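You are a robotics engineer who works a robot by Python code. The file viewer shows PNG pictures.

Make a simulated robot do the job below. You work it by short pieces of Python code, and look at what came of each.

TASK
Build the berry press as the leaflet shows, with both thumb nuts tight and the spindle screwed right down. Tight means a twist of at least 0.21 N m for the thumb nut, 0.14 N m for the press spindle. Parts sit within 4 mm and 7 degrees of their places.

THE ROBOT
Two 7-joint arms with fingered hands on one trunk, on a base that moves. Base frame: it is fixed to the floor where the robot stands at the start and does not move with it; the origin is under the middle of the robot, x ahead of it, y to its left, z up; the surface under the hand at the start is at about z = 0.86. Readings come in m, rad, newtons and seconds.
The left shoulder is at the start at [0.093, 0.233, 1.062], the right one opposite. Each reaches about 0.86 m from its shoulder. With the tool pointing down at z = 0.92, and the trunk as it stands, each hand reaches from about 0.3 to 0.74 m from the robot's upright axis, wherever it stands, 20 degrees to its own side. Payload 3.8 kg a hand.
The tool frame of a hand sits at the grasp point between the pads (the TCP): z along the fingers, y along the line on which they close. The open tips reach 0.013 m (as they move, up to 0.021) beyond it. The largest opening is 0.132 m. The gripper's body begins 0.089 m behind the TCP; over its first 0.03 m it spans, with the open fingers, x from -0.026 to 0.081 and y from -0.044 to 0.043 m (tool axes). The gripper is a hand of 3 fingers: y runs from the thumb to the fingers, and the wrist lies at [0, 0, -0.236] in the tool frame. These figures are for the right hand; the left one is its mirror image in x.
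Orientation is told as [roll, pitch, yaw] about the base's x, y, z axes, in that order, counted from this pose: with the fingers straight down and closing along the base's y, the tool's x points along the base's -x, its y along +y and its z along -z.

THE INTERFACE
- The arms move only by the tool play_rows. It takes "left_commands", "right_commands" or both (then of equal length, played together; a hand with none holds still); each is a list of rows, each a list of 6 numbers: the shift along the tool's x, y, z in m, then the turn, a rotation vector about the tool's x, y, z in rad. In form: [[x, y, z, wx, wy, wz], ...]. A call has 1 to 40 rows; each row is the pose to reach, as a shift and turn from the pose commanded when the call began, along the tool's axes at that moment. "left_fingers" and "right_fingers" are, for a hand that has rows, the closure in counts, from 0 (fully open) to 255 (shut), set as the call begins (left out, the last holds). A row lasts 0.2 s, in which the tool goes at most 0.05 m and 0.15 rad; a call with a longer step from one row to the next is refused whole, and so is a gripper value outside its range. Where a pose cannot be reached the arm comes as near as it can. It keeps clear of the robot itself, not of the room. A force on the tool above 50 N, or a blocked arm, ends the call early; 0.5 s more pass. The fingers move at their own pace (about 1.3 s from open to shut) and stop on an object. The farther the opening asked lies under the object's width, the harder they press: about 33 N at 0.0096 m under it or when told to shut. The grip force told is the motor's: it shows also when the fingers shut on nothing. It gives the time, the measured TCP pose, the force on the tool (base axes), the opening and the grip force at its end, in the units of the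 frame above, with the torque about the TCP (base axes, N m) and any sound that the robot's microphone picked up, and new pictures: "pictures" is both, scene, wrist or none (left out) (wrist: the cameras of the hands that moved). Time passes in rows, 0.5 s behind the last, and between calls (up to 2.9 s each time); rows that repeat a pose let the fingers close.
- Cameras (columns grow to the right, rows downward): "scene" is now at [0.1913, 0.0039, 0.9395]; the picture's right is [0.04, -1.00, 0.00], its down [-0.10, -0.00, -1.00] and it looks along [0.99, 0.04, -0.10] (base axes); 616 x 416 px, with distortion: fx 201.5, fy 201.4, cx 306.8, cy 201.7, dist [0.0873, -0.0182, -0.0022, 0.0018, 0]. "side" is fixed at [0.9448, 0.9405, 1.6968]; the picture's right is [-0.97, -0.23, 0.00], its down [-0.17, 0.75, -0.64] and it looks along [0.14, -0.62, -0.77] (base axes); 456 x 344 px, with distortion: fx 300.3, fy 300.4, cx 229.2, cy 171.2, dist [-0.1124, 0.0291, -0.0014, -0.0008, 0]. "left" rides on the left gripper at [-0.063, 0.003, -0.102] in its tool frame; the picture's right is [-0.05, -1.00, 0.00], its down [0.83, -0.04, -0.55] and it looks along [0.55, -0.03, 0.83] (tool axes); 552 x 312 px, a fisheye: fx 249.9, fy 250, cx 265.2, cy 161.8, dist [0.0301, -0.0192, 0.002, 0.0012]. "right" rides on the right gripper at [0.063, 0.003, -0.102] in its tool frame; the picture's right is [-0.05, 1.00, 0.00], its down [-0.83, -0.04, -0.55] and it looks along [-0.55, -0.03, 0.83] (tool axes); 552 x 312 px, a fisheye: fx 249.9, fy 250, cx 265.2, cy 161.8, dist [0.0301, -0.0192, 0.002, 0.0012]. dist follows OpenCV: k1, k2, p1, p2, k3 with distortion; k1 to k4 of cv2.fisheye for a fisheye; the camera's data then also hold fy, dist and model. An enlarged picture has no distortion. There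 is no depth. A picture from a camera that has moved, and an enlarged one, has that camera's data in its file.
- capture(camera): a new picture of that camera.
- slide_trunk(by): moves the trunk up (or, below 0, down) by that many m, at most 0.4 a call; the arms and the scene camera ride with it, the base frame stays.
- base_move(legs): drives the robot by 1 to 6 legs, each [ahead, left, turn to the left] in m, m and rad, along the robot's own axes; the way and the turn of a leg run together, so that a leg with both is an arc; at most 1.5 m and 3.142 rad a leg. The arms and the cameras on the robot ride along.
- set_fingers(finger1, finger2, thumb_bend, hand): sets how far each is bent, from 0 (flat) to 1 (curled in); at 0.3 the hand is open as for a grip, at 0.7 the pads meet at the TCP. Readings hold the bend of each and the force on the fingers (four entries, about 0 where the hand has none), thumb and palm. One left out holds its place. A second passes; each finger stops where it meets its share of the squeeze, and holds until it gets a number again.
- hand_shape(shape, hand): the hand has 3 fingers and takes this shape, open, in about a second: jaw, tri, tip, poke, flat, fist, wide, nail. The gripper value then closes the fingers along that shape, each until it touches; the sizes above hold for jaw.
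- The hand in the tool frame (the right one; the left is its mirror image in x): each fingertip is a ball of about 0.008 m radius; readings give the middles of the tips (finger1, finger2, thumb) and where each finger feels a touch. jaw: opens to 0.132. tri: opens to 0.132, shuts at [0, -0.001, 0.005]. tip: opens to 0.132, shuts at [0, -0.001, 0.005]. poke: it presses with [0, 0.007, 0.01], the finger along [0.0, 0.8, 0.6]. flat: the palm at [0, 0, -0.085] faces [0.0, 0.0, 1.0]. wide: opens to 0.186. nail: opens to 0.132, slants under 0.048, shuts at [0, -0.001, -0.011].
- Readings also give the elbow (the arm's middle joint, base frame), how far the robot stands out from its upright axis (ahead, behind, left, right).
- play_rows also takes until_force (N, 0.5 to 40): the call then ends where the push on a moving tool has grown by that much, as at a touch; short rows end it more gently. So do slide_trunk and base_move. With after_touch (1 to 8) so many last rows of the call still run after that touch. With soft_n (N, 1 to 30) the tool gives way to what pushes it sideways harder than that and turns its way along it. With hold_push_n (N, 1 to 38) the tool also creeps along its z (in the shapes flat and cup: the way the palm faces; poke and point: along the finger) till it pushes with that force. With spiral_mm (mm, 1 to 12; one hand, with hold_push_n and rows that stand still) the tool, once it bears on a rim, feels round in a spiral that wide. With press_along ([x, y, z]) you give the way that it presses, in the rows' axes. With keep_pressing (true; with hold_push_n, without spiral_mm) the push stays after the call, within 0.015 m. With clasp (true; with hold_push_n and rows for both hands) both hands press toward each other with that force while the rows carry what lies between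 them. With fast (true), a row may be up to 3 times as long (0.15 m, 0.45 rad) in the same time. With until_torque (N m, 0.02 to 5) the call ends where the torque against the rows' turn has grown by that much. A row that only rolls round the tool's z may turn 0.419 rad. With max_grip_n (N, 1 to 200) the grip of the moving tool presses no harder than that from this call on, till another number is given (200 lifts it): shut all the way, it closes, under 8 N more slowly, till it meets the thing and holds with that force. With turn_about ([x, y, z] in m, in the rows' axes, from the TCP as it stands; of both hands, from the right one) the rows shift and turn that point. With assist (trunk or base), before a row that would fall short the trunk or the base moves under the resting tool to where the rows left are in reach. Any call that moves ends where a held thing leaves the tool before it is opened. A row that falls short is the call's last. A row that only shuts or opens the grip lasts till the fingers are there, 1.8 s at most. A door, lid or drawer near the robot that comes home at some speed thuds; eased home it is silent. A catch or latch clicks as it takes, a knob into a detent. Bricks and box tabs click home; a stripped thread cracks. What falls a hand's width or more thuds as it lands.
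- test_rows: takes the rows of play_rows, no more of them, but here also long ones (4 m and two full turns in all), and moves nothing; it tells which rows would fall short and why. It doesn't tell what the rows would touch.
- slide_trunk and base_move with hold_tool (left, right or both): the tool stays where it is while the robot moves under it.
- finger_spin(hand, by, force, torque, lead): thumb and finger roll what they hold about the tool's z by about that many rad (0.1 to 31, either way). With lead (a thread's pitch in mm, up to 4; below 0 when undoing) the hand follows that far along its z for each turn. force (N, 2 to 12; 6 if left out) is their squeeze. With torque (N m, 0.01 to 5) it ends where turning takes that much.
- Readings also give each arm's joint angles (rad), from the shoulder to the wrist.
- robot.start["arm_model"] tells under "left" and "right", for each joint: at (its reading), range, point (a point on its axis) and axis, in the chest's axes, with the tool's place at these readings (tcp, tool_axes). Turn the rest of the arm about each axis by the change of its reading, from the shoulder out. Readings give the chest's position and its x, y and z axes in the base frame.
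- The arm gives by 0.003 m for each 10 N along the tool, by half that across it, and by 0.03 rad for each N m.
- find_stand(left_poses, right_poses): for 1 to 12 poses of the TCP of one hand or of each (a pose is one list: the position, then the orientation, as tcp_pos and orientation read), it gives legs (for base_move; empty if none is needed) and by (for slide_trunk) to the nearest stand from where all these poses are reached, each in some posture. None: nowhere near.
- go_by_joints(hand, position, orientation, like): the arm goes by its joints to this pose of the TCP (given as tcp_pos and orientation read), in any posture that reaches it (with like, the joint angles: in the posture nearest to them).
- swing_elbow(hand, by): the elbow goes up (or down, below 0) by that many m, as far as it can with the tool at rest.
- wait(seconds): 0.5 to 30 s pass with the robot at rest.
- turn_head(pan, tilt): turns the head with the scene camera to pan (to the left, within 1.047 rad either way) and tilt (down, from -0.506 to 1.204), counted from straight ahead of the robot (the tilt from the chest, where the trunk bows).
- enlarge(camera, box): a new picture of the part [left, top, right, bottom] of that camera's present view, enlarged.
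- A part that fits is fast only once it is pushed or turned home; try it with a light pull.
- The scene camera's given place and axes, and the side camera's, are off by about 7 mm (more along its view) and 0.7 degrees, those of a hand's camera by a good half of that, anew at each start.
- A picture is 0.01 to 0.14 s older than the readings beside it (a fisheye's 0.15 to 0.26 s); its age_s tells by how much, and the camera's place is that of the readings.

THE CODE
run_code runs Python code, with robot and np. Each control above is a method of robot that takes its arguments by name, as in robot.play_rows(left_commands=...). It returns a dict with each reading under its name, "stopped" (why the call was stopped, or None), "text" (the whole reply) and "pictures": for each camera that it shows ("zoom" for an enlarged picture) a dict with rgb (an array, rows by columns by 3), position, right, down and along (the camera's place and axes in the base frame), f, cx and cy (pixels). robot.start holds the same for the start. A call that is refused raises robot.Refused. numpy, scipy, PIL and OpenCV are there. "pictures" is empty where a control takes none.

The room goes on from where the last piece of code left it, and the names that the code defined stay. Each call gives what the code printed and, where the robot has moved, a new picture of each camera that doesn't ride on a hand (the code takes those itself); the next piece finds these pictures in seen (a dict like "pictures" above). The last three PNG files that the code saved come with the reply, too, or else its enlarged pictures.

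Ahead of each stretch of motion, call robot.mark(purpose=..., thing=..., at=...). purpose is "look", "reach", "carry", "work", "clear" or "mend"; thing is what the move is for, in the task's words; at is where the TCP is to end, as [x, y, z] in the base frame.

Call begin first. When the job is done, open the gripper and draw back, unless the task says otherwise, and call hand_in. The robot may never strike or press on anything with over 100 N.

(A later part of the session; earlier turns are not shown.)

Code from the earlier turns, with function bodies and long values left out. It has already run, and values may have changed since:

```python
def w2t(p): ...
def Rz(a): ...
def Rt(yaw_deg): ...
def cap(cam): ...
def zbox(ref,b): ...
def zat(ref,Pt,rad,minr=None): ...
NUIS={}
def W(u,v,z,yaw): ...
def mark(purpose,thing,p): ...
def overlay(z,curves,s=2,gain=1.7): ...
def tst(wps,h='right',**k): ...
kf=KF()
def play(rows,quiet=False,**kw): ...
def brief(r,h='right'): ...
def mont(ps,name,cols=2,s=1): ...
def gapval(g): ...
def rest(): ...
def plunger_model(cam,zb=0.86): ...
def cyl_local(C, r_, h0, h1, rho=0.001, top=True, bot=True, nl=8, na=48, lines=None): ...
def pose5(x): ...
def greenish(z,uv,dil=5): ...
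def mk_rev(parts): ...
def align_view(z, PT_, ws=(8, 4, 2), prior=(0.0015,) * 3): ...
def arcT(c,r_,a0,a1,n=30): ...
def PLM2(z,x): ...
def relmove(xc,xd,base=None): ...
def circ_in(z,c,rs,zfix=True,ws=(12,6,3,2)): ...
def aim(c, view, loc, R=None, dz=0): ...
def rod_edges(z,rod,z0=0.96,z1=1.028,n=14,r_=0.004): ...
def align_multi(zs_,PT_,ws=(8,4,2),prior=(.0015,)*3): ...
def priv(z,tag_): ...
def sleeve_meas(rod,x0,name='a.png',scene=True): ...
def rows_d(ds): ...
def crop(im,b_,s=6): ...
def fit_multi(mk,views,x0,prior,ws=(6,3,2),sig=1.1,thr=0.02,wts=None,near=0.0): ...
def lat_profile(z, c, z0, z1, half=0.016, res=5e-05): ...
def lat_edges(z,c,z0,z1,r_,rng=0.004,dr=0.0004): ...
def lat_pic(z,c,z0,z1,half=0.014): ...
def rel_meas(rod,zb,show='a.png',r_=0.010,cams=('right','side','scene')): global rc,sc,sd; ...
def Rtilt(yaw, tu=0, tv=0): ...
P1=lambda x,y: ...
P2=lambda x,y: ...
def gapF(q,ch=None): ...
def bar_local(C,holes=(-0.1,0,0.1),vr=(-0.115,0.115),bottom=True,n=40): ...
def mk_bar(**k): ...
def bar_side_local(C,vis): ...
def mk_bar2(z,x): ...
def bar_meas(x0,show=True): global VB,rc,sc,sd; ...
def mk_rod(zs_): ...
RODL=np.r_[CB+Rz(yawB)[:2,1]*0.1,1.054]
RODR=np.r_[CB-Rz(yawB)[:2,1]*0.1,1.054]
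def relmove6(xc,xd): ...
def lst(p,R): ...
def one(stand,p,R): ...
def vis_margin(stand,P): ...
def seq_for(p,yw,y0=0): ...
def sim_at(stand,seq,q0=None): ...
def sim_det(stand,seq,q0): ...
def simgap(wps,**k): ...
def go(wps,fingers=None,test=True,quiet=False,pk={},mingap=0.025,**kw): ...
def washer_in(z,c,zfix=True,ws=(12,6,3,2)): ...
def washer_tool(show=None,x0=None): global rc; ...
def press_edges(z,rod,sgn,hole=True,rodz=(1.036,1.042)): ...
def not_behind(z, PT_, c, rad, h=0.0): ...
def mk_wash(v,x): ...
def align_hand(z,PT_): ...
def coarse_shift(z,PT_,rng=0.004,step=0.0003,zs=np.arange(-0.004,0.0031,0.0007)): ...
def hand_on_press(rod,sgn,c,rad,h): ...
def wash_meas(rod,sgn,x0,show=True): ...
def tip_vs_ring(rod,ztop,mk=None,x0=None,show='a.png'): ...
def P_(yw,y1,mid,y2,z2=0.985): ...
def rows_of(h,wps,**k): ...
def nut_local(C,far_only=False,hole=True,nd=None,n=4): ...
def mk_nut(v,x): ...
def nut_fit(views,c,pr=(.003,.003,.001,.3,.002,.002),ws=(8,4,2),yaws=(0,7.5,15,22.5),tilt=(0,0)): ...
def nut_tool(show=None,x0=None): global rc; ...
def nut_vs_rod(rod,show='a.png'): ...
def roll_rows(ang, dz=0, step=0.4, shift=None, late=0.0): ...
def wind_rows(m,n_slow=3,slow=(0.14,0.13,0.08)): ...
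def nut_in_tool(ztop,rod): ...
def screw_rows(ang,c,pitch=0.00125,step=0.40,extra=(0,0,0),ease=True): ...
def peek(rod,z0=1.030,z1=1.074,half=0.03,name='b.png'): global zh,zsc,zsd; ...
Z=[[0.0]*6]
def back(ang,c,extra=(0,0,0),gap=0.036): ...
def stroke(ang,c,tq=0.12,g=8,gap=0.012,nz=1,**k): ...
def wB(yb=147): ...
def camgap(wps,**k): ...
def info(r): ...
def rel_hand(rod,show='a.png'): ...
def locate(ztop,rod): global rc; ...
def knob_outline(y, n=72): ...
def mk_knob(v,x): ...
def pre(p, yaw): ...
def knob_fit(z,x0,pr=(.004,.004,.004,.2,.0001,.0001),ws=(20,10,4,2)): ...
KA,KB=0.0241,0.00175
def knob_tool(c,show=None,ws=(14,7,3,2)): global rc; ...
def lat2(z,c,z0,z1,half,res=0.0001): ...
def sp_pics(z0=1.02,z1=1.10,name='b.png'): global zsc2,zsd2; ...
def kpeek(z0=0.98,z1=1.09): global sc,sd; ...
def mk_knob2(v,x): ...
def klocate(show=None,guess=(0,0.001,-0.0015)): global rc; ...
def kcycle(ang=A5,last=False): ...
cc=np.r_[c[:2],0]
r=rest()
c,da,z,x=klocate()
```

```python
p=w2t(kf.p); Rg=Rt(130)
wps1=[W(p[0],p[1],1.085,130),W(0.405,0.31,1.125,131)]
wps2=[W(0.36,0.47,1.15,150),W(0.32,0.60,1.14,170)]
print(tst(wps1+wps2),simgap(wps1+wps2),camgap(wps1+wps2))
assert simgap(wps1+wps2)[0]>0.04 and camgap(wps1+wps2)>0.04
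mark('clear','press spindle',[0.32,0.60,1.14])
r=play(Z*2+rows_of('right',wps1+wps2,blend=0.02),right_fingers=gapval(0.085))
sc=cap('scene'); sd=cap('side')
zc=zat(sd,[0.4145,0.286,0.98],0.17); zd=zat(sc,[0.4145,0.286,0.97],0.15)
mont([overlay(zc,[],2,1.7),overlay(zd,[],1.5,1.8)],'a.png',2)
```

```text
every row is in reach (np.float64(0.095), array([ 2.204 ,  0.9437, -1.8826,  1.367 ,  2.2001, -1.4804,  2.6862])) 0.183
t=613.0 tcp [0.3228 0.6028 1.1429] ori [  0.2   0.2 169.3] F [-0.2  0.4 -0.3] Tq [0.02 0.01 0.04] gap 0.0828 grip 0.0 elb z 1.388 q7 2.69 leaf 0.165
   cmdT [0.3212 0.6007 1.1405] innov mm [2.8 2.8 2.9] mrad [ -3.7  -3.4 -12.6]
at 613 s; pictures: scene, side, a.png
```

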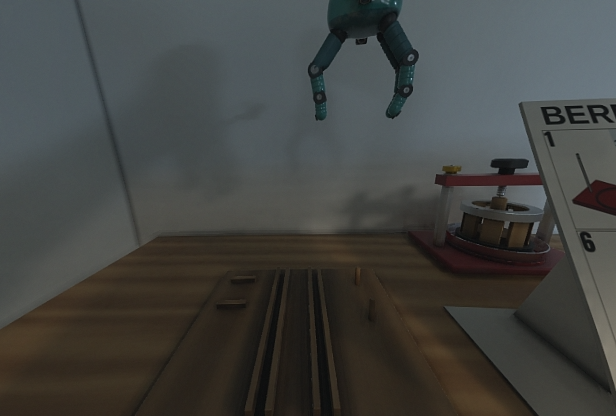

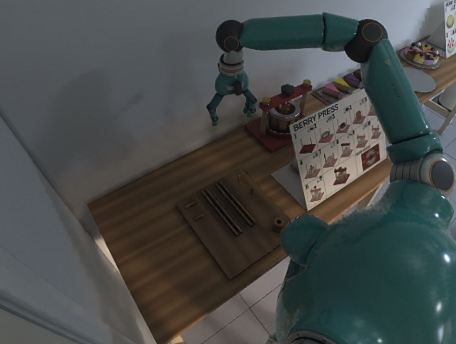

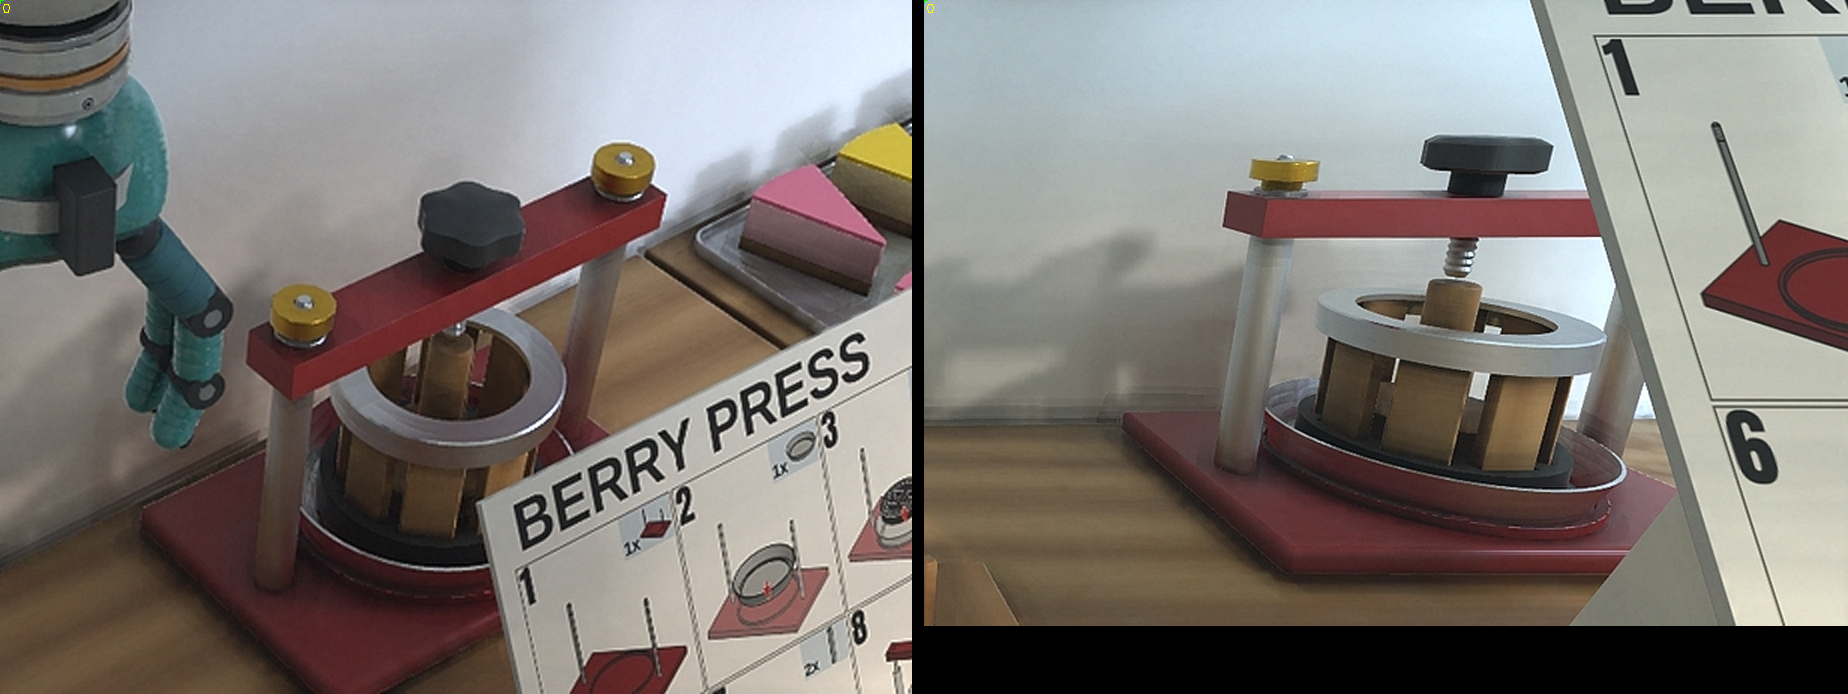

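```python
print('knob angle before release',np.degrees(x[3])%60)
zk=priv(zat(sd,[0.4149,0.2852,1.06],0.035),'kf'); NUIS.pop(zk['key'],None)
xk,res,n=fit_multi(mk_knob2,[zk],np.r_[0.4149,0.2852,1.0595,x[3],KA,KB],(.003,.003,.001,.3,1e-5,1e-5),ws=(8,4,2)); print('after',np.degrees(xk[3])%60,xk[:3],res,n)
a=lat_pic(zat(sc,[RODL[0],RODL[1],1.045],0.03),RODL,1.026,1.062,0.02)
b=overlay(zat(sd,[RODR[0],RODR[1],1.045],0.02),[],1.7,1.7)
c_=overlay(zbox(sd,[80,120,400,344]),[],1.9,1.7)
mont([a,b,c_,overlay(zk,[mk_knob2(zk,xk)(xk)[0]],1.7,2)],'a.png',2)
```

```text
knob angle before release 23.755872100036783
after 24.208586504713935 [0.4166 0.283  1.0584] 0.145 [68]
at 613 s; pictures: a.png
```

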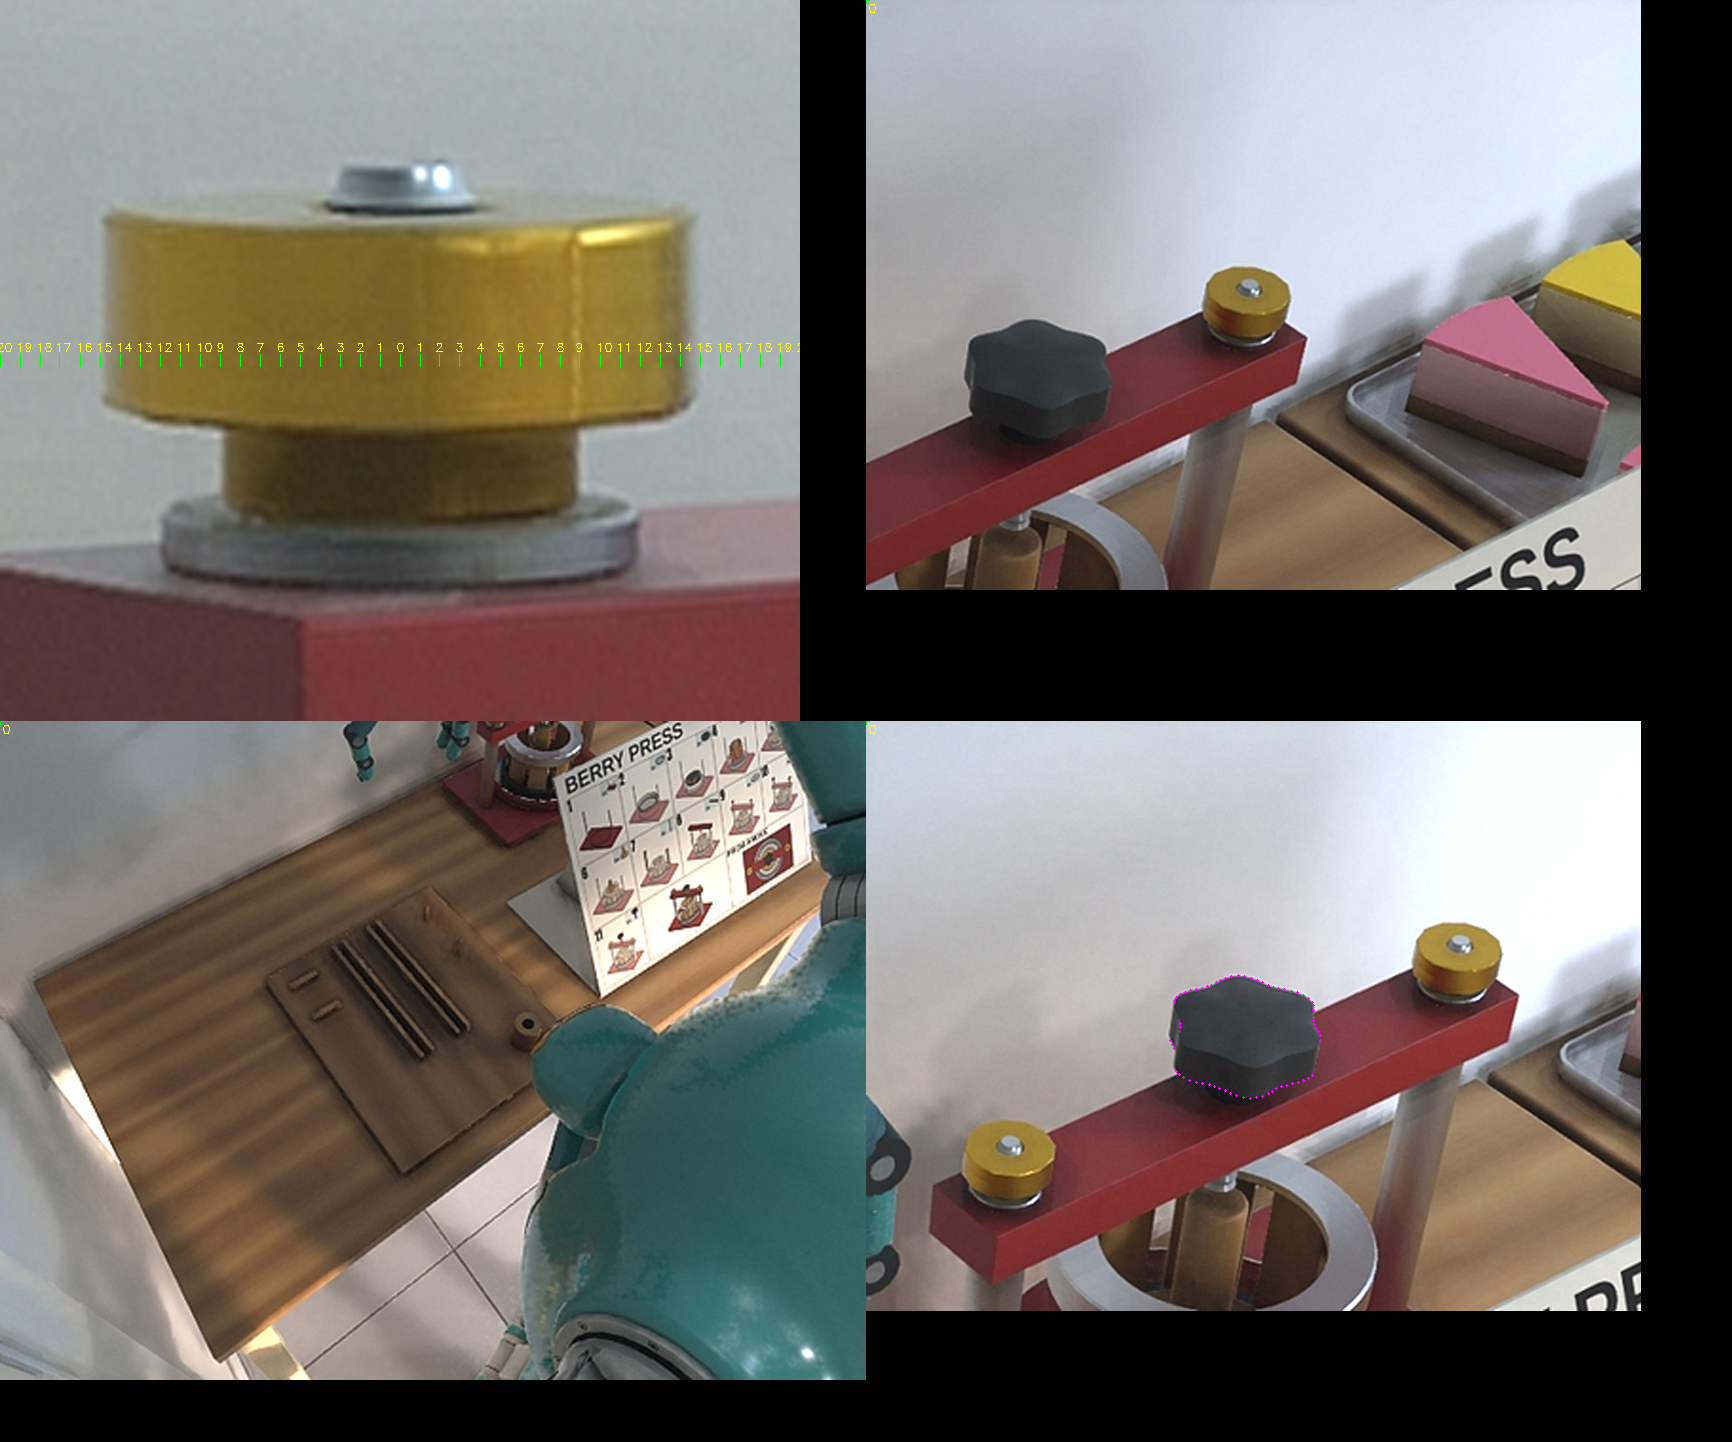

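Request:
hand_in()

```text
Handed in.
```

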